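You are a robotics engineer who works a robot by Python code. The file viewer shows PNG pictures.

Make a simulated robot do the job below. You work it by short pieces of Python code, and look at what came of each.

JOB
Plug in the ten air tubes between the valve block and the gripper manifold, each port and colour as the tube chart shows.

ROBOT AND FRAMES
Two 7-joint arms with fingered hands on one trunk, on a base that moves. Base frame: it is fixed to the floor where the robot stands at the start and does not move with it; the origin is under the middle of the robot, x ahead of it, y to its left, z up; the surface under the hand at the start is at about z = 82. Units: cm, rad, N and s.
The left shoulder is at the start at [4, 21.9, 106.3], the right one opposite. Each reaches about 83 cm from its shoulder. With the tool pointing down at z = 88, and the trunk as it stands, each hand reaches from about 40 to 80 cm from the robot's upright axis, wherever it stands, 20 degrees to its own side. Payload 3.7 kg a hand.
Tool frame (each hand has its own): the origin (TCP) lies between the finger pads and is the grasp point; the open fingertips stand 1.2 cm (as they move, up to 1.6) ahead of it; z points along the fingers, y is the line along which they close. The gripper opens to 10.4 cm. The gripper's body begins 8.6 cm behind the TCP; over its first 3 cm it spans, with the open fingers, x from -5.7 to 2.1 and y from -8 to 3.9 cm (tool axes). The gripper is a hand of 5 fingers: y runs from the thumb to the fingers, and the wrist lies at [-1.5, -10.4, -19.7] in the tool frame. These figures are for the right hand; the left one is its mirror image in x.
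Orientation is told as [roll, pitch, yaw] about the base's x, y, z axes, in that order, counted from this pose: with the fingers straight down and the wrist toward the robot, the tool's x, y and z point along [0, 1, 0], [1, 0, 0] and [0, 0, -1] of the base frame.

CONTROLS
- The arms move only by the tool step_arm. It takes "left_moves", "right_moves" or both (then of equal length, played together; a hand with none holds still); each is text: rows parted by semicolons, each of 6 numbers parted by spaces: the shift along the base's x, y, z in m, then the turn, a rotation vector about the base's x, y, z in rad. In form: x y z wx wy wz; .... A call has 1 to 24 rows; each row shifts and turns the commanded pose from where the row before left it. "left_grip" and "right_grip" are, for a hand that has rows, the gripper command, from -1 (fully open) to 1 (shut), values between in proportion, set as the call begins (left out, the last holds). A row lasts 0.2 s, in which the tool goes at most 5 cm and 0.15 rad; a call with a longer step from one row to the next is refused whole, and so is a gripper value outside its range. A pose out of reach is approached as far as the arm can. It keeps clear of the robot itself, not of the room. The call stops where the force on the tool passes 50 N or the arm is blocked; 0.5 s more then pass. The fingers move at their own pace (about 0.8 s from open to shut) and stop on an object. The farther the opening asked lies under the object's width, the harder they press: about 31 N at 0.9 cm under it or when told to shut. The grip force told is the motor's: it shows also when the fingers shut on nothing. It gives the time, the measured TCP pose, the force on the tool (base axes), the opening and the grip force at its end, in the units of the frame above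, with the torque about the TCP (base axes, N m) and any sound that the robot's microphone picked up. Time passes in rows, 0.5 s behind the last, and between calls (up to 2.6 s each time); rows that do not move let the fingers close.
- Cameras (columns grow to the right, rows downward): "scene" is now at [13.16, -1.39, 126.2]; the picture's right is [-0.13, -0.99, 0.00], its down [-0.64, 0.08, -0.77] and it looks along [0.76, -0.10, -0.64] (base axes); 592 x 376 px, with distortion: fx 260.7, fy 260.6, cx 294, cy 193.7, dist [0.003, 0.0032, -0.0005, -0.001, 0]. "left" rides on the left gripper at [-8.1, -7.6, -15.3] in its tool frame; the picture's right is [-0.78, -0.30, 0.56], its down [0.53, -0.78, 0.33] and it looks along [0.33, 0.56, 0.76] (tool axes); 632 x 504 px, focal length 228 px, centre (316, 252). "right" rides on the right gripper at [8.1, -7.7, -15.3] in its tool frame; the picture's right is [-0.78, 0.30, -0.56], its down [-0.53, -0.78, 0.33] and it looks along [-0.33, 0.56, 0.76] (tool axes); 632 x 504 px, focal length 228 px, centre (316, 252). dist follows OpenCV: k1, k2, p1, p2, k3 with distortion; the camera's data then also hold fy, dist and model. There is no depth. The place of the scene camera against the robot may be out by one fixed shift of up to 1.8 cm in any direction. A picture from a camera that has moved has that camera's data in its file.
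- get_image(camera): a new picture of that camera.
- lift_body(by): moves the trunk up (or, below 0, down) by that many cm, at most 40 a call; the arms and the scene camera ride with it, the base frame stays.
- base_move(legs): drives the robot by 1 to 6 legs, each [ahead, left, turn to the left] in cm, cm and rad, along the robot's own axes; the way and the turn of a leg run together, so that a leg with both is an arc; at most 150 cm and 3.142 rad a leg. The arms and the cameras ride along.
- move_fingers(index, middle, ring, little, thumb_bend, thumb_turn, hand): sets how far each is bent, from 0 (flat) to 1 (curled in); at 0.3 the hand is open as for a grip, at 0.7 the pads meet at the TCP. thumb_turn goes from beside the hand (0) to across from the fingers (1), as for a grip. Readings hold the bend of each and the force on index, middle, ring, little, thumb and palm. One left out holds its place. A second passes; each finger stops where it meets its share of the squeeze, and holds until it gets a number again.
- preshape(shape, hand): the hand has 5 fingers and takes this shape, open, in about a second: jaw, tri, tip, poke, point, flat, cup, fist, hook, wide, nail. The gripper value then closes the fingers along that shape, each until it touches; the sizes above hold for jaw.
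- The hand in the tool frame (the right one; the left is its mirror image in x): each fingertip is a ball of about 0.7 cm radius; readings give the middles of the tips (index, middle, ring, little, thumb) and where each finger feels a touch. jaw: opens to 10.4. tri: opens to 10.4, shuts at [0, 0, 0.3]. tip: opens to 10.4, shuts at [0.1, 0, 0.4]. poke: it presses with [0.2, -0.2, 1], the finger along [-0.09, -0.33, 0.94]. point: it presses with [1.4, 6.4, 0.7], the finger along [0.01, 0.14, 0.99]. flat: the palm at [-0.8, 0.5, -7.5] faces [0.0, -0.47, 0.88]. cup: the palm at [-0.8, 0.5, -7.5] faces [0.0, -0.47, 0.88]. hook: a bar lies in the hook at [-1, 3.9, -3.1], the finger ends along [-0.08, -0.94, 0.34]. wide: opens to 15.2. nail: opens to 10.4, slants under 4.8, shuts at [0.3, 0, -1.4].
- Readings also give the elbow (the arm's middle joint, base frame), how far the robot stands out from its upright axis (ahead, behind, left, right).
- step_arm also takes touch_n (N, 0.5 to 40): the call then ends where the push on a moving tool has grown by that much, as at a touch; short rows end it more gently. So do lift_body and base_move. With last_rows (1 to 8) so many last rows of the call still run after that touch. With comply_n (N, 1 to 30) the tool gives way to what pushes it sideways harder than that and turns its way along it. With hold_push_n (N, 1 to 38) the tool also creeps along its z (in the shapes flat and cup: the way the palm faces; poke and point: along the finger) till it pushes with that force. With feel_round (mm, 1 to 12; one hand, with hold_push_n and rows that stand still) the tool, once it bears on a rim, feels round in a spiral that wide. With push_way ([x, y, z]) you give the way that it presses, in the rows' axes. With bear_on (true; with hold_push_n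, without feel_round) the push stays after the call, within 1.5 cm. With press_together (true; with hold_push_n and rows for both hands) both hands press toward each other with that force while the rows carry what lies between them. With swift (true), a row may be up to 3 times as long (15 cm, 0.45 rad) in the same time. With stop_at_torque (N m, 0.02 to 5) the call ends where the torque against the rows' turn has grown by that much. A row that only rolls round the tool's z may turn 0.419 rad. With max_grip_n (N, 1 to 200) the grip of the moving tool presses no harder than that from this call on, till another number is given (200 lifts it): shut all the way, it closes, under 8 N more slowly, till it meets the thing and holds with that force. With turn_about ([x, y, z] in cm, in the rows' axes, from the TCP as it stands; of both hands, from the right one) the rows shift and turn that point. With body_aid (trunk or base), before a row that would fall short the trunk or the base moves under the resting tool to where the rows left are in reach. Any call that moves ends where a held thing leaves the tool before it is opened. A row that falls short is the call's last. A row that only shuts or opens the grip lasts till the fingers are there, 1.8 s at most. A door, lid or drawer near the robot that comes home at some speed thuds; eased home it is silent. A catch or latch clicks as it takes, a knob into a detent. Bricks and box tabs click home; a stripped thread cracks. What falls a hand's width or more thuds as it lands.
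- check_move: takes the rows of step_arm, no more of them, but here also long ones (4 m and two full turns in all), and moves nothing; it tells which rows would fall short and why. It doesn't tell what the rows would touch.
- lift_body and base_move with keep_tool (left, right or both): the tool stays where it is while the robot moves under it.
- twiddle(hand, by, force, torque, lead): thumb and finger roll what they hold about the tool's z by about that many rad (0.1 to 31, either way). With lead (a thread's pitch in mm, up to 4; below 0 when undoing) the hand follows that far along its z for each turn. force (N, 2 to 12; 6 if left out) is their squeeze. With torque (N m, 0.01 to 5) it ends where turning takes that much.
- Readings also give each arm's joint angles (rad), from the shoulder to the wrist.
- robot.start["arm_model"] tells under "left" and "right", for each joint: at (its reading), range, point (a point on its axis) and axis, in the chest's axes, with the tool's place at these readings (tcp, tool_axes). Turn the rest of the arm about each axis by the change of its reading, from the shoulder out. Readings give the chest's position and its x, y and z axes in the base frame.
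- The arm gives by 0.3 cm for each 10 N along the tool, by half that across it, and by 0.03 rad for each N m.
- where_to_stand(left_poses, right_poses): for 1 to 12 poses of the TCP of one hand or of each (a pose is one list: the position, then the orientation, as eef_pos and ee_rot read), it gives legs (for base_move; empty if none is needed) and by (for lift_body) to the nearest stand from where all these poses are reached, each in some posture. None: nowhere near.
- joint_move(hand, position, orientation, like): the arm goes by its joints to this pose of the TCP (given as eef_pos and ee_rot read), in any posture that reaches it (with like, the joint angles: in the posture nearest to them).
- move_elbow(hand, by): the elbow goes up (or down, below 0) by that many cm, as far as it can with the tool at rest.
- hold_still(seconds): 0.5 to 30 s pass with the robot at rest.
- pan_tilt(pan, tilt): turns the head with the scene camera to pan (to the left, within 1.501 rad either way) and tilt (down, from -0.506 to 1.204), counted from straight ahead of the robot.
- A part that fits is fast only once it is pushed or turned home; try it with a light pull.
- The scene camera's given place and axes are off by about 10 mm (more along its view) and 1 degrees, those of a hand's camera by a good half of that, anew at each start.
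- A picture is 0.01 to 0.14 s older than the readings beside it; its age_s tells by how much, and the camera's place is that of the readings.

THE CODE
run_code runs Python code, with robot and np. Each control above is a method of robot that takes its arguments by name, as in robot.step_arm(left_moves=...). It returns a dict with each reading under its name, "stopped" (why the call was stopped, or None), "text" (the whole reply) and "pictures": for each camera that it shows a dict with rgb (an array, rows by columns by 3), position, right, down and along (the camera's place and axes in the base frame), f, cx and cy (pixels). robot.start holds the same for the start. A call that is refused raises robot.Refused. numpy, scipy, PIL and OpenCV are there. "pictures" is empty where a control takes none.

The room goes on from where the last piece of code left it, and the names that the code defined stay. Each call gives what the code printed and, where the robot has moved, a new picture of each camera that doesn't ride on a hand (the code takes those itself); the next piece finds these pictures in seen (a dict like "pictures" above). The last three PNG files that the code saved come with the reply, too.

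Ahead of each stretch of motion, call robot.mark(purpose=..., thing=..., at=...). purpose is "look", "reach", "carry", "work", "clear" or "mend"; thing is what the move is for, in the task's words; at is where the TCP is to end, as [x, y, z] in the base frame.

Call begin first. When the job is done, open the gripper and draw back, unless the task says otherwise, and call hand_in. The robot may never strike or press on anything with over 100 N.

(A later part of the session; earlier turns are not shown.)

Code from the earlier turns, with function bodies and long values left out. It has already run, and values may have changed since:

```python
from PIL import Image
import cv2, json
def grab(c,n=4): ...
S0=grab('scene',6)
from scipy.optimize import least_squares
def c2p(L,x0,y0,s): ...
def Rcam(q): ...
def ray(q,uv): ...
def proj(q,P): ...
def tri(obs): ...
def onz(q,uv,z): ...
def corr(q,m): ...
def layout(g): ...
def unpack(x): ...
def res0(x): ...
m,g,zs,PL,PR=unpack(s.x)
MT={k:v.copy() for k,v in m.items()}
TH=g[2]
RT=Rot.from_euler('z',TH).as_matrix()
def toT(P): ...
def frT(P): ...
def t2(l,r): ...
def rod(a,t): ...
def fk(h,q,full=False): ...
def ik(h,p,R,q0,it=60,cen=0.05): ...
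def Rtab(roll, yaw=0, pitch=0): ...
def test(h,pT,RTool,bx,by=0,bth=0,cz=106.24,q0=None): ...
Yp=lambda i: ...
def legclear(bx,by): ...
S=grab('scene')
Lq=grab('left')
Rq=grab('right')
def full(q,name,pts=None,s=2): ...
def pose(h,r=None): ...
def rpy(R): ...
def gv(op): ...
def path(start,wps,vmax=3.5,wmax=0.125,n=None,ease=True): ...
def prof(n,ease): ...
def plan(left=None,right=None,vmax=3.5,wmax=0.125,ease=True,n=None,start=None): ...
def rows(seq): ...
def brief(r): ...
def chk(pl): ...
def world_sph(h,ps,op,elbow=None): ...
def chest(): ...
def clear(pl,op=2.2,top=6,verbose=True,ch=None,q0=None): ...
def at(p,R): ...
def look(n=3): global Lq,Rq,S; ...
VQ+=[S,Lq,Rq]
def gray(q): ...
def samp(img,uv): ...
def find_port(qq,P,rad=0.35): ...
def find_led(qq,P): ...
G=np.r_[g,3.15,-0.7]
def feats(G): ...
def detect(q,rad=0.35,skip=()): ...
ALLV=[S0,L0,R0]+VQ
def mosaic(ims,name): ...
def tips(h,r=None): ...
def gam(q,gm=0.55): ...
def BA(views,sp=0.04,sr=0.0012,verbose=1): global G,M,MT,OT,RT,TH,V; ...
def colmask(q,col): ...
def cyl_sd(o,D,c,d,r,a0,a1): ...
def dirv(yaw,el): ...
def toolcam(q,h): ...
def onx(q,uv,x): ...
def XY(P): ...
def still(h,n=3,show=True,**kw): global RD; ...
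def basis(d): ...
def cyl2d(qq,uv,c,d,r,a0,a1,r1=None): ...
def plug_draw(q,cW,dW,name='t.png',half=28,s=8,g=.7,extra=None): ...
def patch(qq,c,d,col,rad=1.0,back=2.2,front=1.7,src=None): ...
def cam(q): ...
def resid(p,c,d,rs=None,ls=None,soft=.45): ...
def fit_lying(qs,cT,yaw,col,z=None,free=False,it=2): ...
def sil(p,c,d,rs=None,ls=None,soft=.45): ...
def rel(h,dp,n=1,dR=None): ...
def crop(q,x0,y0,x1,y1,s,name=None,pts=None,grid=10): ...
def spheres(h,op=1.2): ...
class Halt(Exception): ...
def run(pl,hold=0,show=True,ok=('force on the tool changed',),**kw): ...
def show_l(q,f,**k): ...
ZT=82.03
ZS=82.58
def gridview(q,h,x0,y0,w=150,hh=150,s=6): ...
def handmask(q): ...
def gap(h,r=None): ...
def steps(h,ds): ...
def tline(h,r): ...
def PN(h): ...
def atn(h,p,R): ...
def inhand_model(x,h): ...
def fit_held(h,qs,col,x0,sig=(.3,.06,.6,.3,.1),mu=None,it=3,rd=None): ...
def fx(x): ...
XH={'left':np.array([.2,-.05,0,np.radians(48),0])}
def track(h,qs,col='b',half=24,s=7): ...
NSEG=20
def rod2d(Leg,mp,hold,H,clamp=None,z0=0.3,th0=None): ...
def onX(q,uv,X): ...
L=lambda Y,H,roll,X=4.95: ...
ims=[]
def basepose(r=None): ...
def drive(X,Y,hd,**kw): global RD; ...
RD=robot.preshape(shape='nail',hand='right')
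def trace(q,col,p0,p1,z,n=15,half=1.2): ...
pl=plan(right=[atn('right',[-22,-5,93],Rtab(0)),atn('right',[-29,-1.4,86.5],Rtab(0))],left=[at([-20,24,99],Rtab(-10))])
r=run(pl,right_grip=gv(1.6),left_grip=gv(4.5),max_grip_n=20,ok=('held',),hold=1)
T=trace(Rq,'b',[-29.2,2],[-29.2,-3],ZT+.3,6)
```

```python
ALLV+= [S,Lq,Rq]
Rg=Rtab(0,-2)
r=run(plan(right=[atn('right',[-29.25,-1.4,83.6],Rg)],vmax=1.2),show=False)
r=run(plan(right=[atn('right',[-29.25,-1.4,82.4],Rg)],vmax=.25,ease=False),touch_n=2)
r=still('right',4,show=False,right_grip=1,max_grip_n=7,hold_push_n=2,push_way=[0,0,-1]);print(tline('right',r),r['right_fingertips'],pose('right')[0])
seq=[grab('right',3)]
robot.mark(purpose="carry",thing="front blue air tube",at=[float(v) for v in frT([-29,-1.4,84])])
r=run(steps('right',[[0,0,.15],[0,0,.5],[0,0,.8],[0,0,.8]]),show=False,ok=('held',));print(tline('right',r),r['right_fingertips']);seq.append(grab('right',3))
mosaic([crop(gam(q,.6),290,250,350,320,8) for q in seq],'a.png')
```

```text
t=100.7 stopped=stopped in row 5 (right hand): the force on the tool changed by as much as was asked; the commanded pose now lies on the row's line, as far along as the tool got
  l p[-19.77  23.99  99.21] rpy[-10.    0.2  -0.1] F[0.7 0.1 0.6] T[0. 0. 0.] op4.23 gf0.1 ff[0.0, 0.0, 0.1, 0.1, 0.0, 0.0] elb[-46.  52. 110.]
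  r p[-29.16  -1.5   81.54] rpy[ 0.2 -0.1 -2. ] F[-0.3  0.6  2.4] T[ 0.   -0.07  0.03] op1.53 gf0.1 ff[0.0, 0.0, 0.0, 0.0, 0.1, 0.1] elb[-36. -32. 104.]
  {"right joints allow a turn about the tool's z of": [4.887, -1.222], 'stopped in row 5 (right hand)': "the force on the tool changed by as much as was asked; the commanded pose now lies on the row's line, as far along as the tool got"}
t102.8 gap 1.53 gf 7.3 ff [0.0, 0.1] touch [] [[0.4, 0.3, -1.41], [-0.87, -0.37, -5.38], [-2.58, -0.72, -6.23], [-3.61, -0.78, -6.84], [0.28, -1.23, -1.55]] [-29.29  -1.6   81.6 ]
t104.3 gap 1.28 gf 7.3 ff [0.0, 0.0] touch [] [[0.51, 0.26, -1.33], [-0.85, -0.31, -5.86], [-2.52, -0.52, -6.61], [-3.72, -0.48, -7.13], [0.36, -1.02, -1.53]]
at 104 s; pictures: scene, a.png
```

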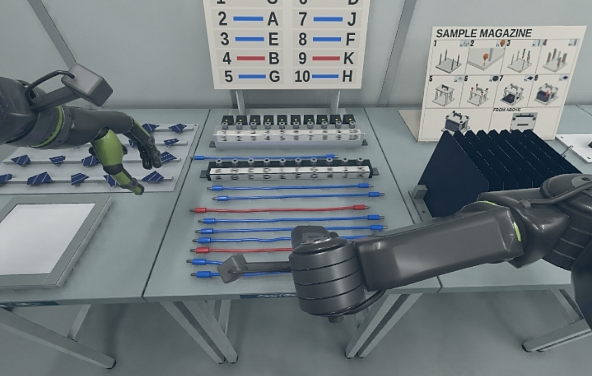

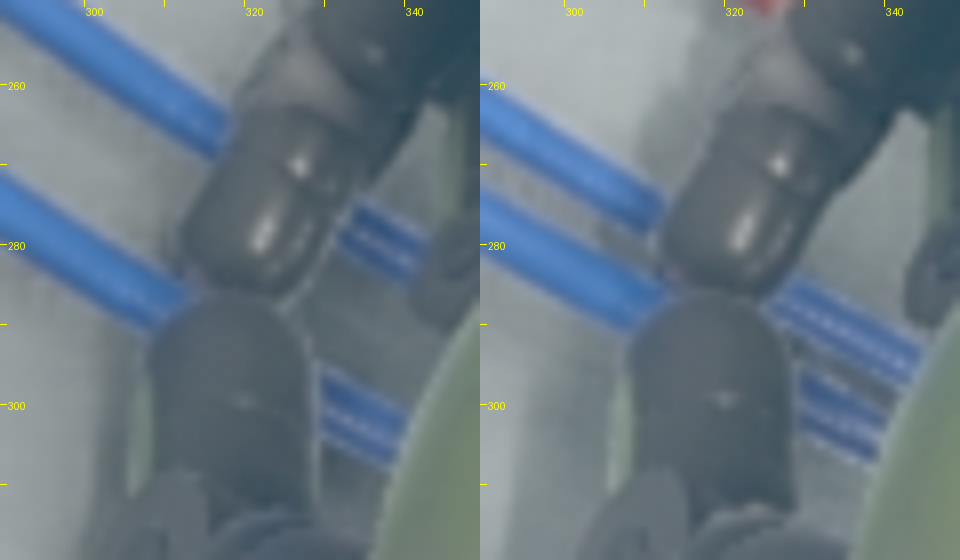

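```python
robot.mark(purpose="carry",thing="front blue air tube",at=[float(v) for v in frT([-27,-4,101])])
r=run(plan(right=[atn('right',[-29.2,-1.4,91],Rtab(0,-1))],vmax=2),show=False,ok=('held',));print(tline('right',r),r['right_fingertips']);seq=[grab('right',3)]
m=colmask(seq[0],'b')[274:286,292:304].mean();print(m)
if m>.4:
    pl=plan(right=[atn('right',[-29,-1.6,97],Rtab(2)),atn('right',[-27.5,-3,102],Rtab(5))],vmax=2);clear(pl,op=3)
    r=run(pl,ok=('held',),hold=2);print(tline('right',r));seq.append(grab('right',3))
look();mosaic([crop(gam(q,.6),290,250,350,320,4) for q in seq]+[full(Lq,None,s=1)],'a.png')
```

```text
t105.7 gap 1.28 gf 7.1 ff [0.0, 0.0] touch [] [[0.51, 0.26, -1.33], [-0.85, -0.31, -5.86], [-2.52, -0.52, -6.61], [-3.72, -0.48, -7.13], [0.36, -1.02, -1.53]]
0.5781276
rows 8 [((7.9, 'tip2', 0), ('r', 'table')), ((11.5, 'cam/cam', 5), 'LR'), ((13.2, 'elbow', 0), ('r', 'stack')), ((22.9, 'lpip', 0), ('r', 'stackfoot')), ((23.3, 'ipip', 0), ('r', 'man')), ((25.2, 'ipip', 0), ('r', 'mports'))] LR (11.5, 'cam/cam', 5) {'left': array([0.  , 0.27]), 'right': array([0.  , 0.27])}
t=108.7 stopped=None
  l p[-19.76  23.97  99.21] rpy[-9.9  0.2 -0.1] F[ 0.4  0.1 -0.3] T[ 0.01  0.04 -0.02] op4.23 gf0.1 ff[0.0, 0.0, 0.0, 0.0, 0.1, 0.0] elb[-46.  52. 110.]
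  r p[-27.49  -3.03 100.52] rpy[ 5.2  0.1 -0. ] F[-0.6  0.5 -0.7] T[-0.03 -0.02 -0.01] op0.00 gf7.4 ff[0.0, 0.0, 0.0, 0.0, 0.0, 0.0] elb[-37. -36. 115.]
  {'left_mean force': [0.09, -0.2, -0.06], 'right_mean force': [-0.03, 0.18, -0.16], "right joints allow a turn about the tool's z of": [5.585, -1.047]}
t108.7 gap 1.28 gf 7.4 ff [0.0, 0.0] touch []
at 110 s; pictures: scene, a.png
```

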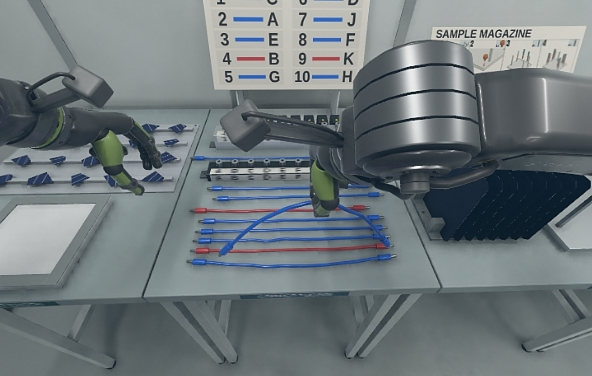

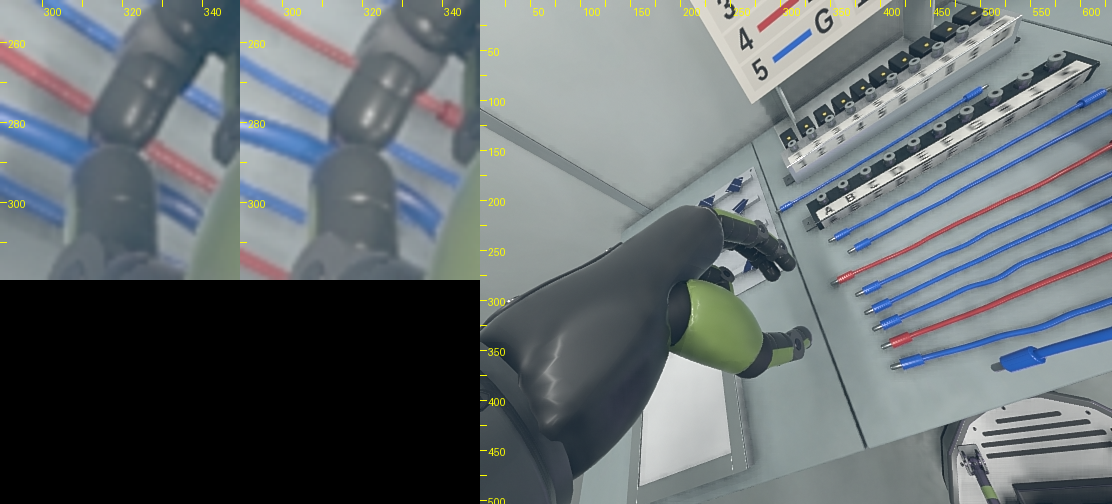

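```python
def fit_free(qs,cT,dT,col,it=3,rad=1.1,sig=(3,1.)):
    c=np.array(cT,float);d=np.array(dT,float);d/=np.linalg.norm(d);c0=c.copy();d0=d.copy();cs=[cam(q) for q in qs]
    for k in range(it):
        a,b=basis(d);ps=[patch(q,frT(c),RT@d,col,rad=rad,back=2.4) for q in cs];ps=[p for p in ps if p]
        def un(y): dd=d+a*y[3]+b*y[4];return c+y[:3],dd/np.linalg.norm(dd)
        def f(y):
            cc,dd=un(y);return np.concatenate([resid(p,frT(cc),RT@dd,soft=.45 if k else 1.2) for p in ps]+[(cc-c0)/sig[0]*.3,(dd-d0)/sig[1]*.3])
        s=least_squares(f,np.zeros(5),x_scale=[.1,.1,.1,.05,.05],loss='soft_l1',f_scale=.3,max_nfev=15,jac=lambda y:np.array([(f(y+e)-f(y-e))/.02 for e in np.eye(5)*.01]).T);c,d=un(s.x)
    return c,d,float(np.sqrt(np.mean(s.fun**2)))
def show_f(qs,f,name='a.png',hs=None):
    mosaic([plug_draw(q,frT(f[0]),RT@f[1],half=16 if q['cam']=='scene' else 32,s=10 if q['cam']=='scene' else 5) for q in qs],name)
def loc(q,rad=.35):
    """refine one picture's pose on the ports that it shows"""
    detect(q,rad);o=q['obs']
    if len(o)<3: q['e']=np.zeros(6);return 0
    i=np.array(list(o));uv=np.array(list(o.values()));F=feats(G)[i]
    def f(e):
        qq=corr(q,MT[q['cam']]+e);sg=np.hypot(.12,.01*qq['f']/((F-qq['position'])@qq['along']))[:,None]
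        return np.r_[((proj(qq,F)-uv)/sg).ravel(),e/np.r_[[.05]*3,[.0015]*3]]
    q['e']=least_squares(f,np.zeros(6),loss='soft_l1',x_scale=[.05]*3+[.002]*3).x;return len(o)
print([loc(q) for q in (S,Lq,Rq)])
P,e=tri([(cam(S),np.array([229,246.])),(cam(Lq),np.array([543,358.]))]);print(toT(P),e)
hl=fit_free([Lq,S,Rq],toT(P),[0,.5,-.85],'b');print(hl,np.degrees(np.arccos(-hl[1][2])))
show_f([Lq,S,Rq],hl)
```

```text
[8, 28, 25]
[-28.6   10.85  91.24] [1.5020769684056647, 3.1866593545426314]
(array([-28.78,  11.13,  91.18]), array([-0.06,  0.69, -0.72]), 0.09158451204951079) 43.55187975462888
at 110 s; pictures: a.png
```

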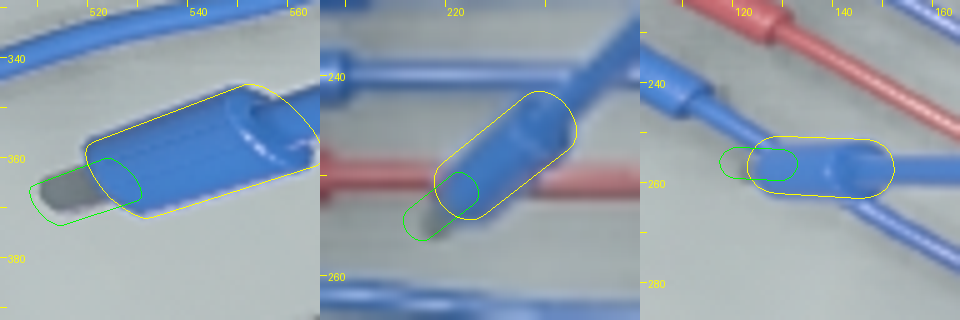

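```python
look();print([loc(q) for q in (S,Lq,Rq)])
hl=fit_free([Lq,S,Rq],hl[0],hl[1],'b',it=4);print(hl,np.degrees(np.arccos(-hl[1][2])))
show_f([Lq,S,Rq],hl)
for Leg,mp in [(11,5),(12,5),(13,8),(14,12)]:
    P,th,s_=rod2d(Leg,mp,18,25);print(Leg,mp,(P[2]-[0,25]).round(1),90-np.degrees(th[0]).round())
```

```text
[9, 28, 25]
(array([-28.78,  11.12,  91.18]), array([-0.05,  0.68, -0.73]), 0.09203141453403281) 43.297593381889804
11 5 [ 13.7 -10.8] 38.0
12 5 [14.8 -9.4] 45.0
13 8 [14.8 -9.4] 44.0
14 12 [14.6 -9.6] 43.0
at 110 s; pictures: a.png
```

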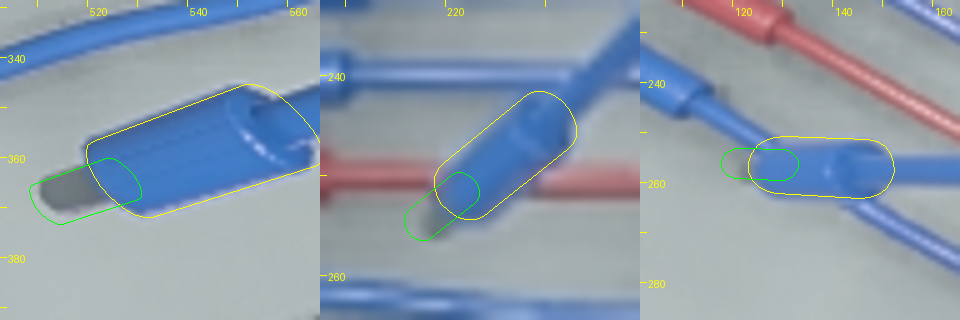

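```python
LEG,MP=11.5,5
def vpose(h,c,d,a,yaw=0,back=0.25,yo=0.2):
    sg=1 if h=='left' else -1;a=np.radians(a);y=dirv(np.radians(yaw),0);y=y-(y@d)*d;y/=np.linalg.norm(y);m=np.cross(y,d)
    R=np.array([sg*np.sin(a)*d+np.cos(a)*m,y,np.cos(a)*d-sg*np.sin(a)*m]).T
    return (np.asarray(c)-d*back-R@np.array([0,yo,.35]),R)
_sph0=spheres
def spheres(h,op=1.2):
    S_=_sph0('right',op);g_=op/2+.6
    if RD[h+'_shape']=='nail':
        S_[0,:3]=(.3,g_,-1.4);S_[1,:3]=(.4,g_+1.5,-2.3);S_[2,:3]=(.6,g_+3,-4.2);S_[5,:3]=(.2,-g_,-1.5);S_[6,:3]=(.1,-g_-2.3,-1.6);S_[7,:3]=(0,-g_-2.5,-5.2)
    elif RD[h+'_shape']=='tri':
        S_[0,0]=.87;S_[1,0]=.9;S_[10,:3]=(-.9,g_,.35);S_[11,:3]=(-.9,2.7+g_*.3,-3.3)
    if h=='left': S_[:,0]*=-1
    return S_
gp=vpose('left',hl[0],hl[1],25);print(gp[0],rpy(gp[1]))
pre=(gp[0]+[0,4,2.5],gp[1])
pl=plan(left=[pre,(gp[0]+[0,1.0,.6],gp[1]),gp],vmax=2.2);clear(pl,op=3.5);print(chk(pl))
```

```text
[-28.95  10.84  91.7 ] [18.25  2.29  2.15]
rows 11 [((-0.6, 'wrist/cam', 10), 'LR'), ((8.6, 'mdip', 11), ('l', 'table')), ((16.8, 'mdip', 0), ('l', 'solar')), ((19.6, 'mdip', 0), ('l', 'man')), ((20.8, 'itip', 0), ('l', 'mports')), ((28.5, 'cam', 11), ('l', 'stack'))] LR (-0.6, 'wrist/cam', 10) {'left': array([0.  , 0.01]), 'right': array([0.  , 0.32])}
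(11, 'every row is in reach')
at 110 s; pictures: scene
```

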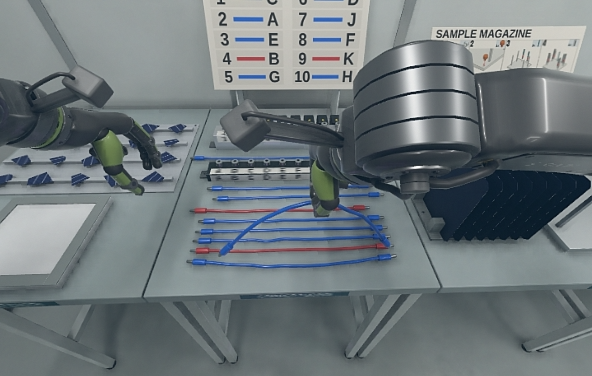

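```python
sh=np.array([6,0,0.])
gp=vpose('left',hl[0]+sh,hl[1],25,yaw=-25);print(gp[0],rpy(gp[1]))
pre=(gp[0]+[0,3.5,2.0],gp[1]);pr=pose('right')
pl=plan(left=[pre],right=[(pr[0]+sh,pr[1])],vmax=2.0);clear(pl,op=3.5);print(chk(pl))
clear({'left':[gp]*3,'right':[pl['right'][-1]]*3},op=3.5)
robot.mark(purpose="reach",thing="left plug of the blue air tube",at=[float(v) for v in frT(gp[0])])
r=run(pl,ok=('held',),hold=1)
look();print([loc(q) for q in (S,Lq,Rq)])
hl=fit_free([Lq,S,Rq],hl[0]+sh,hl[1],'b',it=4);print(hl,np.degrees(np.arccos(-hl[1][2])))
show_f([Lq,S,Rq],hl)
```

```text
[-22.89  10.88  91.73] [ 16.05  15.18 -12.15]
rows 8 [((0.7, 'wrist/cam', 8), 'LR'), ((9.0, 'itip', 0), ('l', 'table')), ((9.0, 'itip', 0), ('r', 'table')), ((16.7, 'mdip', 1), ('l', 'solar')), ((18.4, 'mdip', 8), ('l', 'man')), ((18.5, 'elbow', 0), ('r', 'stack'))] LR (0.7, 'wrist/cam', 8) {'left': array([0.  , 0.27]), 'right': array([0.  , 0.32])}
(8, 'every row is in reach')
rows 2 [((-1.5, 'wrist/cam', 0), 'LR'), ((8.1, 'mdip', 0), ('l', 'table')), ((9.0, 'itip', 0), ('r', 'table')), ((16.6, 'elbow', 0), ('r', 'stack')), ((17.4, 'mpip', 0), ('l', 'man')), ((19.0, 'mpip', 2), ('l', 'mports'))] LR (-1.5, 'wrist/cam', 0) {'left': array([0. , 0.3]), 'right': array([0.  , 0.53])}
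t=111.8 stopped=None
  l p[-23.02  14.22  93.85] rpy[ 16.1  15.2 -12.4] F[-0.8 -0.4 -0.6] T[-0.02  0.01 -0.01] op4.23 gf0.0 ff[0.0, 0.1, 0.1, 0.0, 0.0, 0.1] elb[-32.  40. 111.]
  r p[-21.55  -3.13 100.35] rpy[ 5.2  0.1 -0. ] F[ 0.2  0.2 -1.1] T[-0.01  0.05 -0.04] op0.00 gf7.1 ff[0.1, 0.0, 0.0, 0.1, 0.1, 0.0] elb[-37. -35. 115.]
  {"left joints allow a turn about the tool's z of": [3.665, -1.047], "right joints allow a turn about the tool's z of": [5.411, -0.873]}
[11, 18, 26]
(array([-22.94,  10.87,  91.23]), array([-0.21,  0.7 , -0.68]), 0.1862253918789943) 47.0874941429889
at 112 s; pictures: scene, a.png
```

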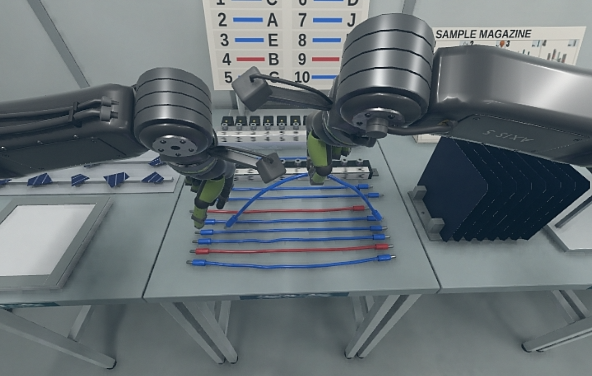

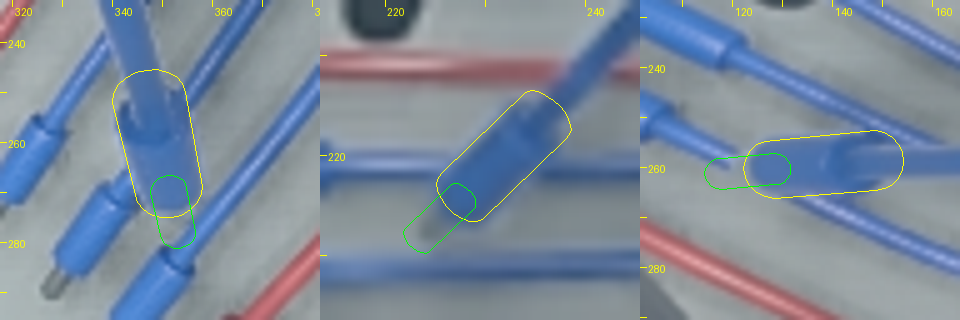

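```python
def settle(c='left',maxn=12,th=1.0):
    a=grab(c,1)['rgb'].astype(np.float32)
    for i in range(maxn):
        b=grab(c,1)['rgb'].astype(np.float32);d=np.abs(cv2.blur(a-b,(5,5))).max();a=b
        if d<9: return i,float(d)
    return maxn,float(d)
print(settle());look();print([loc(q) for q in (S,Lq,Rq)])
hl=fit_free([Lq,S,Rq],hl[0],[-.05,.68,-.73],'b',it=4);print(hl,np.degrees(np.arccos(-hl[1][2])))
show_f([Lq,S,Rq],hl)
pr=pose('right');pin=pr[0]+pr[1]@PN('right')
for yaw in (-10,0,15):
  for rp in (0,15,25):
    gp=vpose('left',hl[0],hl[1],25,yaw=yaw)
    b,q=clear({'left':[gp]*3,'right':[atn('right',pin,Rtab(5,0,rp))]*3},op=3.5,verbose=False)
    print(yaw,rp,rpy(gp[1]).round(),b['LR'],q['left'].round(2),q['right'].round(2))
```

```text
(0, 6.920000076293945)
[11, 18, 26]
(array([-22.94,  10.85,  91.28]), array([-0.21,  0.7 , -0.68]), 0.18628414693555734) 47.148723791580544
-10 0 [21. 14.  4.] (-2.8, 'wrist/cam', 2) [ 1.98  0.49 -1.96  2.03  1.42 -1.59  1.54] [ 1.94  0.42 -1.65  1.99 -1.88  1.35 -1.6 ]
-10 15 [21. 14.  4.] (-1.0, 'cam/tmp', 0) [ 1.98  0.49 -1.96  2.03  1.42 -1.59  1.54] [ 1.93  0.37 -1.63  1.78 -1.58  1.39 -1.81]
-10 25 [21. 14.  4.] (-1.2, 'cam/tip2', 0) [ 1.98  0.49 -1.96  2.03  1.42 -1.59  1.54] [ 1.92  0.32 -1.64  1.62 -1.4   1.45 -1.94]
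0 0 [22.  8.  9.] (-2.4, 'wrist/cam', 0) [ 2.02  0.43 -2.01  2.05  1.41 -1.61  1.7 ] [ 1.94  0.42 -1.65  1.99 -1.88  1.35 -1.6 ]
0 15 [22.  8.  9.] (-1.3, 'cam/tip2', 0) [ 2.02  0.43 -2.01  2.05  1.41 -1.61  1.7 ] [ 1.93  0.37 -1.63  1.78 -1.58  1.39 -1.81]
0 25 [22.  8.  9.] (-1.4, 'cam/tip2', 2) [ 2.02  0.43 -2.01  2.05  1.41 -1.61  1.7 ] [ 1.92  0.32 -1.64  1.62 -1.4   1.45 -1.94]
15 0 [22.  1. 16.] (-1.7, 'fa1/cam', 2) [ 2.07  0.33 -2.09  2.07  1.41 -1.65  1.92] [ 1.94  0.42 -1.65  1.99 -1.88  1.35 -1.6 ]
15 15 [22.  1. 16.] (-1.2, 'cam/tip2', 2) [ 2.07  0.33 -2.09  2.07  1.41 -1.65  1.92] [ 1.93  0.37 -1.63  1.78 -1.58  1.39 -1.81]
15 25 [22.  1. 16.] (-1.0, 'cam/tip2', 0) [ 2.07  0.33 -2.09  2.07  1.41 -1.65  1.92] [ 1.92  0.32 -1.64  1.62 -1.4   1.45 -1.94]
at 112 s; pictures: a.png
```

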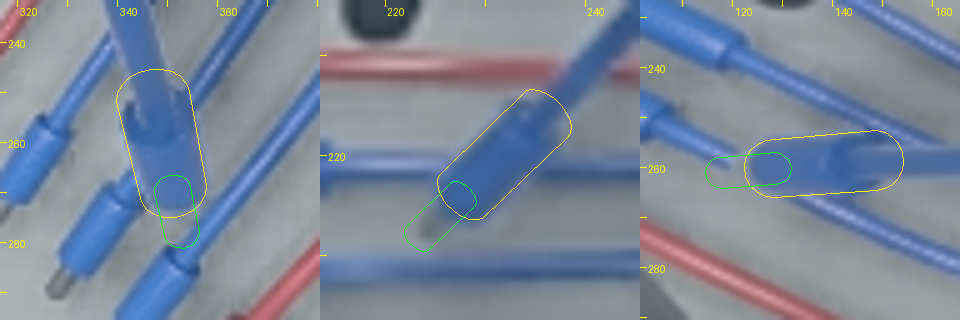

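```python
COL=['b','b','b','r','b','b','b','r','b','b']
TB={}
q0=VQ[0]
for i in range(1,10):
    a=toT(np.r_[PL[i],0]);b=toT(np.r_[PR[i],0])
    fl=fit_lying([q0,S0],np.r_[a[:2]+[.1,-.3],ZS],90,COL[i],z=ZS,it=2);fr=fit_lying([q0,S0],np.r_[b[:2]+[.1,-.3],ZS],-90,COL[i],z=ZS,it=2)
    T=trace(q0,COL[i],fl[0][:2]-[0,2],fr[0][:2]+[0,2],ZT+.3,22,half=1.0)
    TB[i]=dict(L=fl,R=fr,T=T);print(i,COL[i],fl[0][:2],round(fl[1]),fr[0][:2],round(fr[1]),'mid',T[8:15,0])
def bgmask(q):
    qq=cam(q);H,W=q['rgb'].shape[:2];m=np.zeros((H,W),np.uint8)
    for i,t in TB.items():
        if i in USED: continue
        P=np.vstack([t['L'][0][:2],t['T'],t['R'][0][:2]]);P=frT(np.c_[P,np.full(len(P),ZT+.35)]);dep=(P-qq['position'])@qq['along']
        uv=proj(qq,P)
        for k in range(len(P)-1):
            if min(dep[k],dep[k+1])>4 and np.abs(uv[k:k+2]).max()<3000: cv2.line(m,tuple(np.round(uv[k]*8).astype(int)),tuple(np.round(uv[k+1]*8).astype(int)),1,int(2*(.42*qq['f']/dep[k]+1.2)),shift=3)
        for f_ in (t['L'],t['R']):
            c=frT(f_[0]);d=RT@dirv(np.radians(f_[1]),0);dp=(c-qq['position'])@qq['along']
            if dp>4:
                u=proj(qq,np.array([c-d*1.0,c+d*1.0]))
                if np.abs(u).max()<3000: cv2.line(m,tuple(np.round(u[0]*8).astype(int)),tuple(np.round(u[1]*8).astype(int)),1,int(2*(.75*qq['f']/dp+1.2)),shift=3)
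    return m>0
USED={9}
_patch=patch
def patch(qq,c,d,col,rad=1.0,back=2.2,front=1.7):
    p=_patch(qq,c,d,col,rad,back,front)
    if p is not None:
        u=p['uv'].astype(int);p['bg']=qq['bg'][u[:,1],u[:,0]] if 'bg' in qq else np.zeros(len(u),bool)
    return p
def resid(p,c,d,rs=None,ls=None,soft=.45):
    e=sil(p,c,d,rs,ls,soft)-p['m']
    return np.where(p['occ']&(e>0),e*.12,np.where(p['bg']&(e<0),e*.05,e))/np.sqrt(max(1,len(e)/300))
def prep(qs):
    for q in qs: loc(q);q['bg']=bgmask(q)
prep([S,Lq,Rq])
hl=fit_free([Lq,S,Rq],hl[0],[-.05,.68,-.73],'b',it=4);print(hl,np.degrees(np.arccos(-hl[1][2])))
show_f([Lq,S,Rq],hl)
mosaic([Image.fromarray(np.uint8(np.dstack([Lq['bg']*200,colmask(Lq,'b')*255,handmask(Lq)*200])[200:320,290:410])).resize((480,480),0),crop(Lq,290,200,410,320,4)],'b.png')
```

```text
1 b [-6.46 18.07] 88 [ -6.48 -18.05] -89 mid [-6.54 -6.42 -6.43 -6.46 -6.52 -6.53 -6.54]
2 b [-9.89 16.12] 90 [ -9.49 -19.94] -89 mid [-9.54 -9.42 -9.44 -9.41 -9.44 -9.44 -9.43]
3 r [-13.35  20.54] 88 [-13.45 -15.44] -88 mid [-13.56 -13.56 -13.57 -13.63 -13.67 -13.65 -13.71]
4 b [-16.5   18.06] 89 [-16.51 -18.05] -90 mid [-16.57 -16.43 -16.46 -16.49 -16.55 -16.54 -16.54]
5 b [-19.24  18.06] 90 [-19.25 -18.03] -90 mid [-19.02 -18.99 -18.96 -18.99 -19.03 -19.02 -19.01]
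6 b [-21.49  18.07] 90 [-21.48 -18.07] -89 mid [-21.61 -21.36 -21.39 -21.45 -21.55 -21.57 -21.59]
7 r [-23.79  18.02] 89 [-23.8  -18.03] -89 mid [-24.   -23.96 -23.98 -24.   -24.   -24.   -24.03]
8 b [-26.51  18.06] 90 [-26.53 -18.08] -90 mid [-26.58 -26.43 -26.45 -26.49 -26.57 -26.57 -26.59]
9 b [-29.15  16.81] 90 [-29.17 -19.34] -90 mid [-29.13 -29.14 -29.22 -29.26 -29.29 -29.09 -28.99]
(array([-22.89,  11.06,  90.92]), array([-0.03,  0.62, -0.78]), 0.03118551357858839) 38.28508240439479
at 112 s; pictures: a.png, b.png
```

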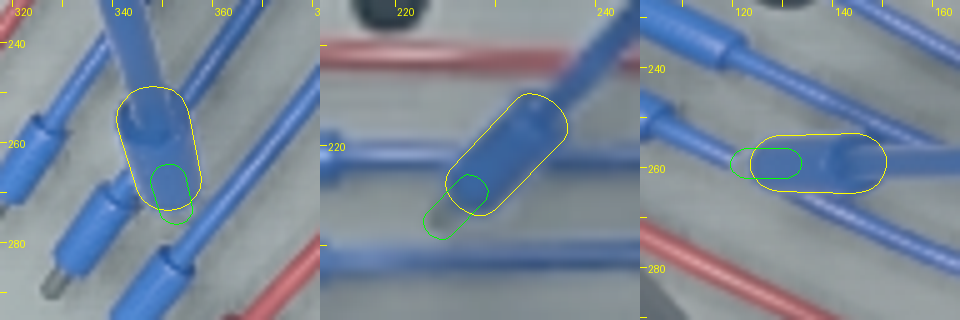

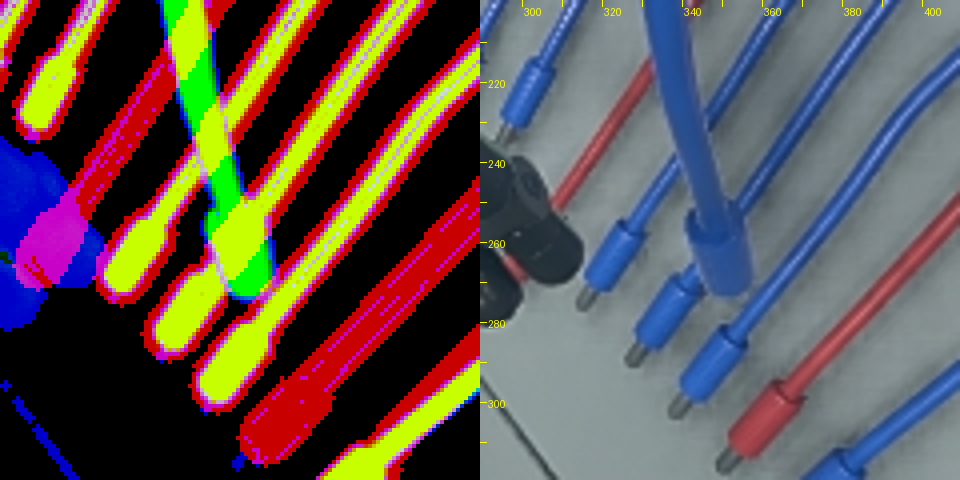

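```python
for a in (25,28,32):
  for yaw,rp in ((0,0),(0,10),(10,0),(10,10)):
    gp=vpose('left',hl[0],hl[1],a,yaw=yaw)
    b,q=clear({'left':[gp]*3,'right':[atn('right',pin,Rtab(5,0,rp))]*3},op=3.5,verbose=False)
    print(a,yaw,rp,rpy(gp[1]).round(),b['LR'],q['left'].round(2))
```

```text
25 0 0 [13.  1.  1.] (0.3, 'wrist/cam', 0) [ 1.93  0.59 -1.93  2.25  1.14 -1.6   1.74]
25 0 10 [13.  1.  1.] (2.2, 'cam/tmp', 0) [ 1.93  0.59 -1.93  2.25  1.14 -1.6   1.74]
25 10 0 [13. -4.  7.] (1.1, 'cam/tmp', 2) [ 1.98  0.51 -2.01  2.26  1.13 -1.64  1.94]
25 10 10 [13. -4.  7.] (1.6, 'cam/tip2', 0) [ 1.98  0.51 -2.01  2.26  1.13 -1.64  1.94]
28 0 0 [10.  1.  1.] (0.8, 'wrist/cam', 0) [ 1.89  0.64 -1.89  2.27  1.11 -1.59  1.73]
28 0 10 [10.  1.  1.] (2.5, 'cam/tmp', 0) [ 1.89  0.64 -1.89  2.27  1.11 -1.59  1.73]
28 10 0 [10. -4.  7.] (1.4, 'cam/tmp', 2) [ 1.95  0.56 -1.97  2.29  1.09 -1.64  1.94]
28 10 10 [10. -4.  7.] (2.2, 'cam/tmp', 2) [ 1.95  0.56 -1.97  2.29  1.09 -1.64  1.94]
32 0 0 [6. 1. 1.] (1.7, 'wrist/cam', 2) [ 1.84  0.71 -1.83  2.3   1.07 -1.58  1.72]
32 0 10 [6. 1. 1.] (3.1, 'cam/tmp', 0) [ 1.84  0.71 -1.83  2.3   1.07 -1.58  1.72]
32 10 0 [ 6. -4.  7.] (2.1, 'cam/tmp', 2) [ 1.9   0.63 -1.92  2.32  1.04 -1.63  1.94]
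32 10 10 [ 6. -4.  7.] (2.7, 'cam/tmp', 2) [ 1.9   0.63 -1.92  2.32  1.04 -1.63  1.94]
at 112 s; pictures: none, as the robot has not moved
```

```python
gp=vpose('left',hl[0],hl[1],27,yaw=3)
pk=np.array([.3,-.4,-1.0]);tp=pr[0]+pr[1]@pk;Rr=Rtab(5,0,10)
pl=plan(left=[(gp[0]+[0,1.5,.9],gp[1]),gp],right=[(tp-Rr@pk,Rr)],vmax=1.5,wmax=.1);clear(pl,op=3.5)
r=run(pl,ok=('held',),hold=1)
look();prep([S,Lq,Rq])
hl=fit_free([Lq,S,Rq],hl[0],hl[1],'b',it=3);print(hl)
def intool(h,c,d):
    p,R=pose(h);c_=R.T@(c-p);d_=R.T@d;k=(0.35-c_[2])/d_[2]
    return 'centre %s dir %s; axis at z=.35: %s, %.2f from centre; a=%.1f'%(c_,d_,(c_+k*d_)[:2],k,np.degrees(np.arctan2(d_[0]*(1 if h=='left' else -1),d_[2])))
print(intool('left',*hl[:2]),RD['left_fingertips'])
show_f([Lq,S,Rq],hl)
```

```text
rows 7 [((0.5, 'wrist/cam', 0), 'LR'), ((8.4, 'mdip', 7), ('l', 'table')), ((9.0, 'itip', 0), ('r', 'table')), ((16.3, 'elbow', 0), ('r', 'stack')), ((17.8, 'idip', 7), ('l', 'man')), ((19.6, 'idip', 7), ('l', 'mports'))] LR (0.5, 'wrist/cam', 0) {'left': array([0.  , 0.22]), 'right': array([0.  , 0.52])}
t=114.0 stopped=None
  l p[-23.06  10.91  91.39] rpy[11.2 -0.1  3.3] F[0.4 1.3 0. ] T[-0.   -0.01  0.01] op4.23 gf0.1 ff[0.0, 0.1, 0.1, 0.0, 0.0, 0.1] elb[-31.  37. 113.]
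  r p[-21.74  -3.22 100.46] rpy[ 5.  10.2 -0.1] F[-0.  -0.3 -0.5] T[0.01 0.01 0.01] op0.00 gf7.4 ff[0.0, 0.0, 0.0, 0.1, 0.1, 0.0] elb[-36. -34. 115.]
  {"left joints allow a turn about the tool's z of": [3.665, -1.047], "right joints allow a turn about the tool's z of": [2.094, -0.873]}
(array([-22.34,  11.38,  90.54]), array([-0.07,  0.6 , -0.8 ]), 0.04791057565983951)
centre [0.26 0.75 0.92] dir [ 0.44 -0.03  0.9 ]; axis at z=.35: [-0.02  0.77], -0.63 from centre; a=25.9 [[-0.87, 2.93, 0.36], [0.9, 2.85, 0.33], [2.51, -0.73, -5.53], [3.56, -0.8, -6.19], [0.03, -2.97, 0.27]]
at 114 s; pictures: scene, a.png
```

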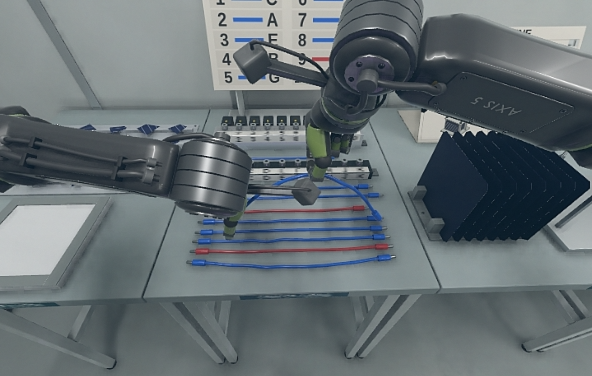

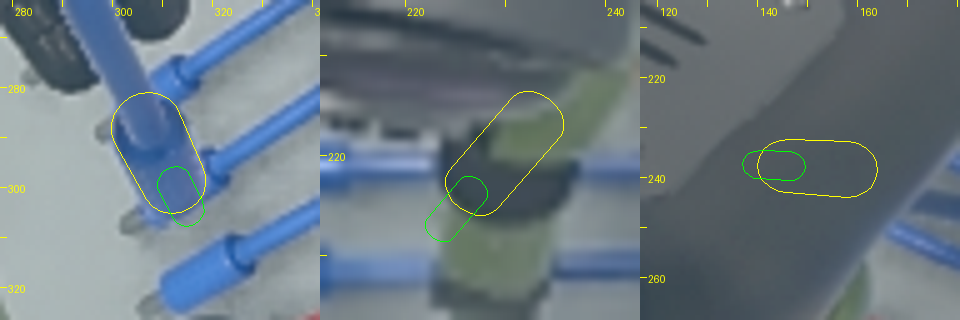

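```python
r=still('left',3,show=False,left_grip=1,max_grip_n=12)
def tl3(h,r=None):
    r=r or RD;return 't%.1f gf %.1f ff %s tips %s touch %s'%(r['time_s'],r[h+'_grip_force'],r[h+'_finger forces'],[r[h+'_fingertips'][i] for i in (0,1,4)],[t for t in r.get(h+'_touch',[]) if t])
print(tl3('left'))
look();prep([S,Lq,Rq])
def PN2(h): return np.array([0,0.2,0.35])
def inhand_model(x,h):
    sg=1 if h=='left' else -1
    d=np.array([sg*np.sin(x[3])*np.cos(x[4]),np.sin(x[4]),np.cos(x[3])*np.cos(x[4])]);n=np.array([-sg*np.cos(x[3]),0,np.sin(x[3])])
    return np.array([0,x[1],.35])+n*x[0]+d*x[2],d
XH['left']=np.array([0,.2,.3,np.radians(15),0])
x,(cW,dW),e=fit_held('left',[Lq],'b',XH['left'],sig=(.12,.1,.5,.3,.1));print(fx(x),e)
mosaic([plug_draw(Lq,cW,dW,half=32,s=7),crop(gam(Lq,.6),230,170,370,330,3)],'a.png')
```

```text
t116.3 gf 8.9 ff [2.1, 4.2, 0.0, 0.1, 7.8, 0.0] tips [[-0.88, 0.33, 0.38], [0.93, 0.82, 0.39], [-0.01, -1.04, 0.24]] touch [[-0.65, 0.44, 0.01], [0.53, 0.51, 0.76], [0.06, -0.54, 0.27]]
n-0.25 y0.26 ax-0.81 a26.8 tilt4.8 0.06154266961182114
at 116 s; pictures: scene, a.png
```

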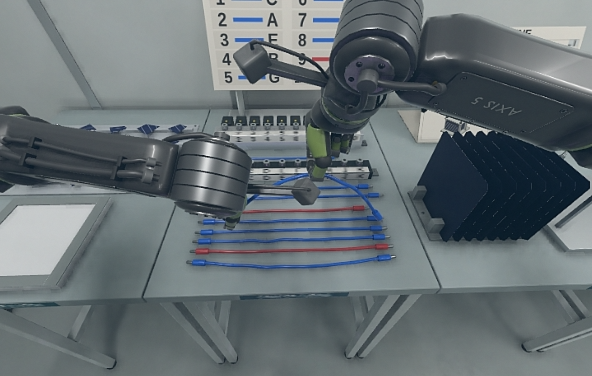

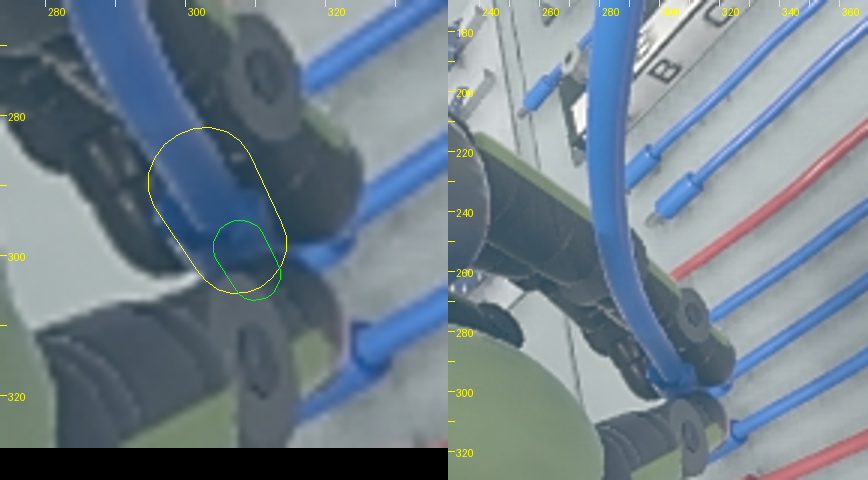

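```python
p,R=pose('left');ims=[]
for x in ([0,0,.25,27,0],[0,0,.7,27,0],[0,0,.25,10,0],[0,0,.25,40,0]):
    x=np.array(x,float);x[3:]=np.radians(x[3:]);c,d=inhand_model(x,'left');cW=frT(p+R@c);dW=RT@R@d
    q2=dict(Lq);q2['e']=np.zeros(6)
    ims.append(plug_draw(q2,cW,dW,half=20,s=9,g=.55,extra=proj(cam(q2),np.array([cW-dW*1.2,cW-dW*2.2,cW-dW*3.2]))))
mosaic(ims,'a.png')
```

```text
at 116 s; pictures: a.png
```

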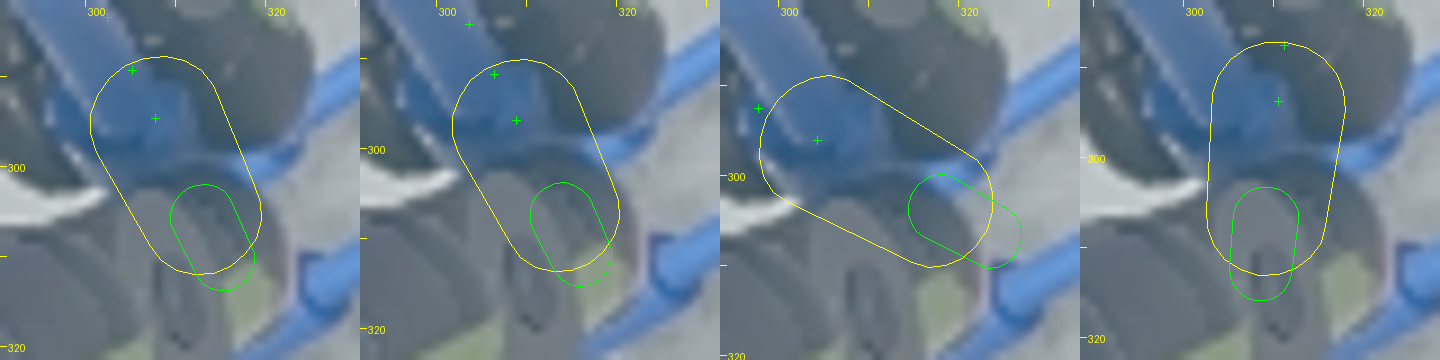

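```python
for cl in (90,75,63):
    P,th,s_=rod2d(LEG,MP,0,40,clamp=np.radians(cl),th0=np.radians(np.linspace(cl,-85,NSEG+2)));i=np.argmin(abs(s_-18))
    print('clamped',cl,'mid',(P[i]-[0,40]).round(1),np.degrees(th[10:12].mean()).round(),'far sleeve',(P[-3]-[0,40]).round(1),np.degrees(th[-1]).round())
for hold in (18,20,21,22):
    P,th,s_=rod2d(LEG,MP,hold,30,clamp=0.);print(hold,(P[2]-[0,30]).round(1),90-np.degrees(th[0]).round(),(P[-3]-[0,30]).round(1))
```

```text
clamped 90 mid [-12.1  -1.4] -63.0 far sleeve [-17.  -18.7] -78.0
clamped 75 mid [-12.6  -3.5] -66.0 far sleeve [-16.8 -20.9] -80.0
clamped 63 mid [-12.7  -5.1] -69.0 far sleeve [-16.5 -22.7] -81.0
18 [ 14.3 -10.1] 42.0 [-14.3 -10.1]
20 [ 14.5 -12.7] 34.0 [-13.8  -7.5]
21 [ 14.5 -13.9] 30.0 [-13.3  -6.4]
22 [ 14.3 -15.3] 27.0 [-12.8  -5.2]
at 116 s; pictures: none, as the robot has not moved
```

```python
PK=np.array([.3,-.4,-1.0])
def atk(p,R): return (np.asarray(p,float)-R@PK,R)
def atv(p,R): return (np.asarray(p,float)-R@np.array([0,0,.35]),R)
pl=plan(left=[atv([-22.6,11.2,100],Rtab(5)),atv([-22,9,110.5],Rtab(0))],right=[atk([-22,-4.6,103.5],Rtab(25,0,5)),atk([-22,-4.8,106.5],Rtab(45))],vmax=2.2,wmax=.1);clear(pl,op=1);print(chk(pl))
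robot.mark(purpose="carry",thing="blue air tube, left plug",at=[float(v) for v in frT([-22,9,110.8])])
r=run(pl,ok=('held',),hold=1);print(tl3('left'))
look();mosaic([crop(gam(Lq,.6),270,260,340,330,6),full(Rq,None,s=1)],'a.png')
```

```text
rows 11 [((2.8, 'cam/cam', 6), 'LR'), ((8.3, 'mdip', 0), ('l', 'table')), ((9.0, 'itip', 0), ('r', 'table')), ((15.8, 'fa1', 11), ('r', 'stack')), ((18.6, 'ipip', 0), ('l', 'man')), ((20.2, 'ipip', 0), ('l', 'mports'))] LR (2.8, 'cam/cam', 6) {'left': array([0.  , 0.23]), 'right': array([0.  , 0.39])}
(11, 'every row is in reach')
t=119.9 stopped=None
  l p[-21.97   9.1  110.74] rpy[ 0.3 -0.5 -0.1] F[-0.5 -0.1 -0.9] T[ 0.05 -0.02  0.03] op0.10 gf8.8 ff[2.4, 5.1, 0.1, 0.0, 7.7, 0.0] elb[-34.  39. 123.]
  r p[-21.41  -4.14 105.52] rpy[44.9  0.2  0.1] F[-0.  -0.2 -1. ] T[ 0.02  0.03 -0.01] op0.00 gf7.0 ff[0.1, 0.0, 0.0, 0.0, 0.1, 0.0] elb[-43. -44. 107.]
  {'left_touch': [[-0.83, 0.39, -0.24], [0.55, 0.49, 0.75], None, None, [0.04, -0.34, 0.31]], "left joints allow a turn about the tool's z of": [3.142, -2.269], "right joints allow a turn about the tool's z of": [6.283, -0.873]}
t119.9 gf 8.8 ff [2.4, 5.1, 0.1, 0.0, 7.7, 0.0] tips [[-0.88, 0.33, 0.38], [0.93, 0.82, 0.39], [-0.01, -1.04, 0.24]] touch [[-0.83, 0.39, -0.24], [0.55, 0.49, 0.75], [0.04, -0.34, 0.31]]
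at 120 s; pictures: scene, a.png
```

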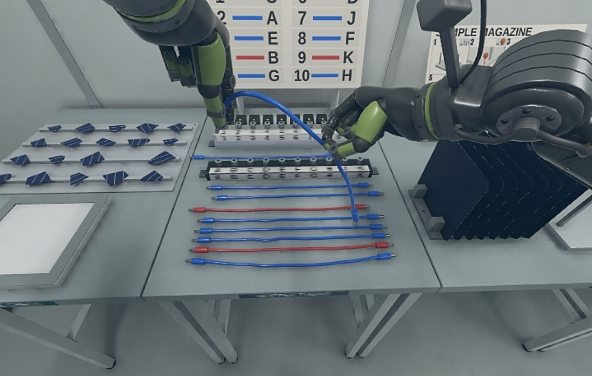

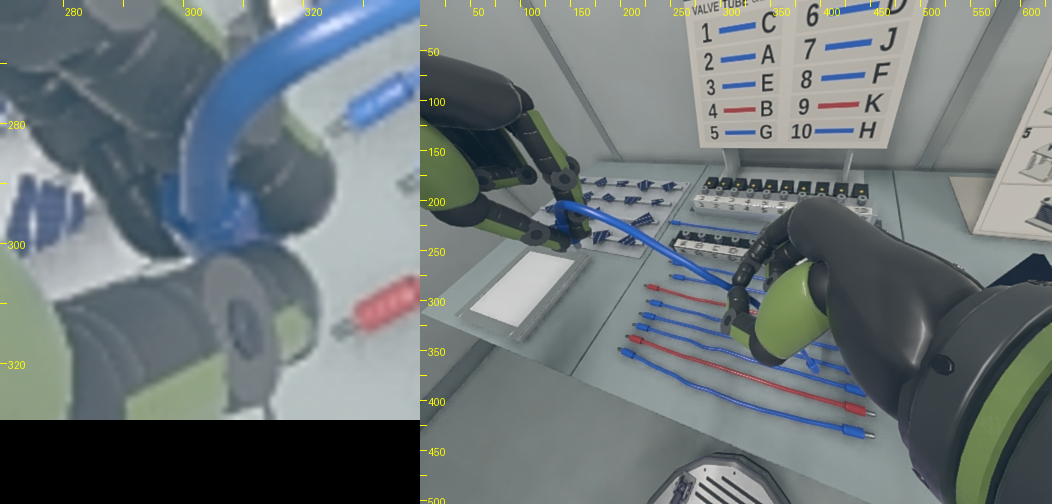

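```python
prep([S,Lq,Rq])
XH['left']=np.array([0,0.05,-.2,np.radians(27),0])
x,(cW,dW),e=fit_held('left',[Lq,Rq,S],'b',XH['left'],sig=(.2,.15,.6,.3,.15),it=4);print(fx(x),e)
mosaic([plug_draw(Rq,cW,dW,half=32,s=7,g=.6),plug_draw(S,cW,dW,half=24,s=9,g=.6),plug_draw(Lq,cW,dW,half=24,s=9,g=.6)],'a.png')
mosaic([crop(gam(Rq,.6),120,185,180,260,8),crop(gam(S,.6),200,85,255,145,10)],'b.png')
```

```text
n-0.52 y0.17 ax-1.73 a48.0 tilt1.7 0.13480146608856353
at 120 s; pictures: a.png, b.png
```

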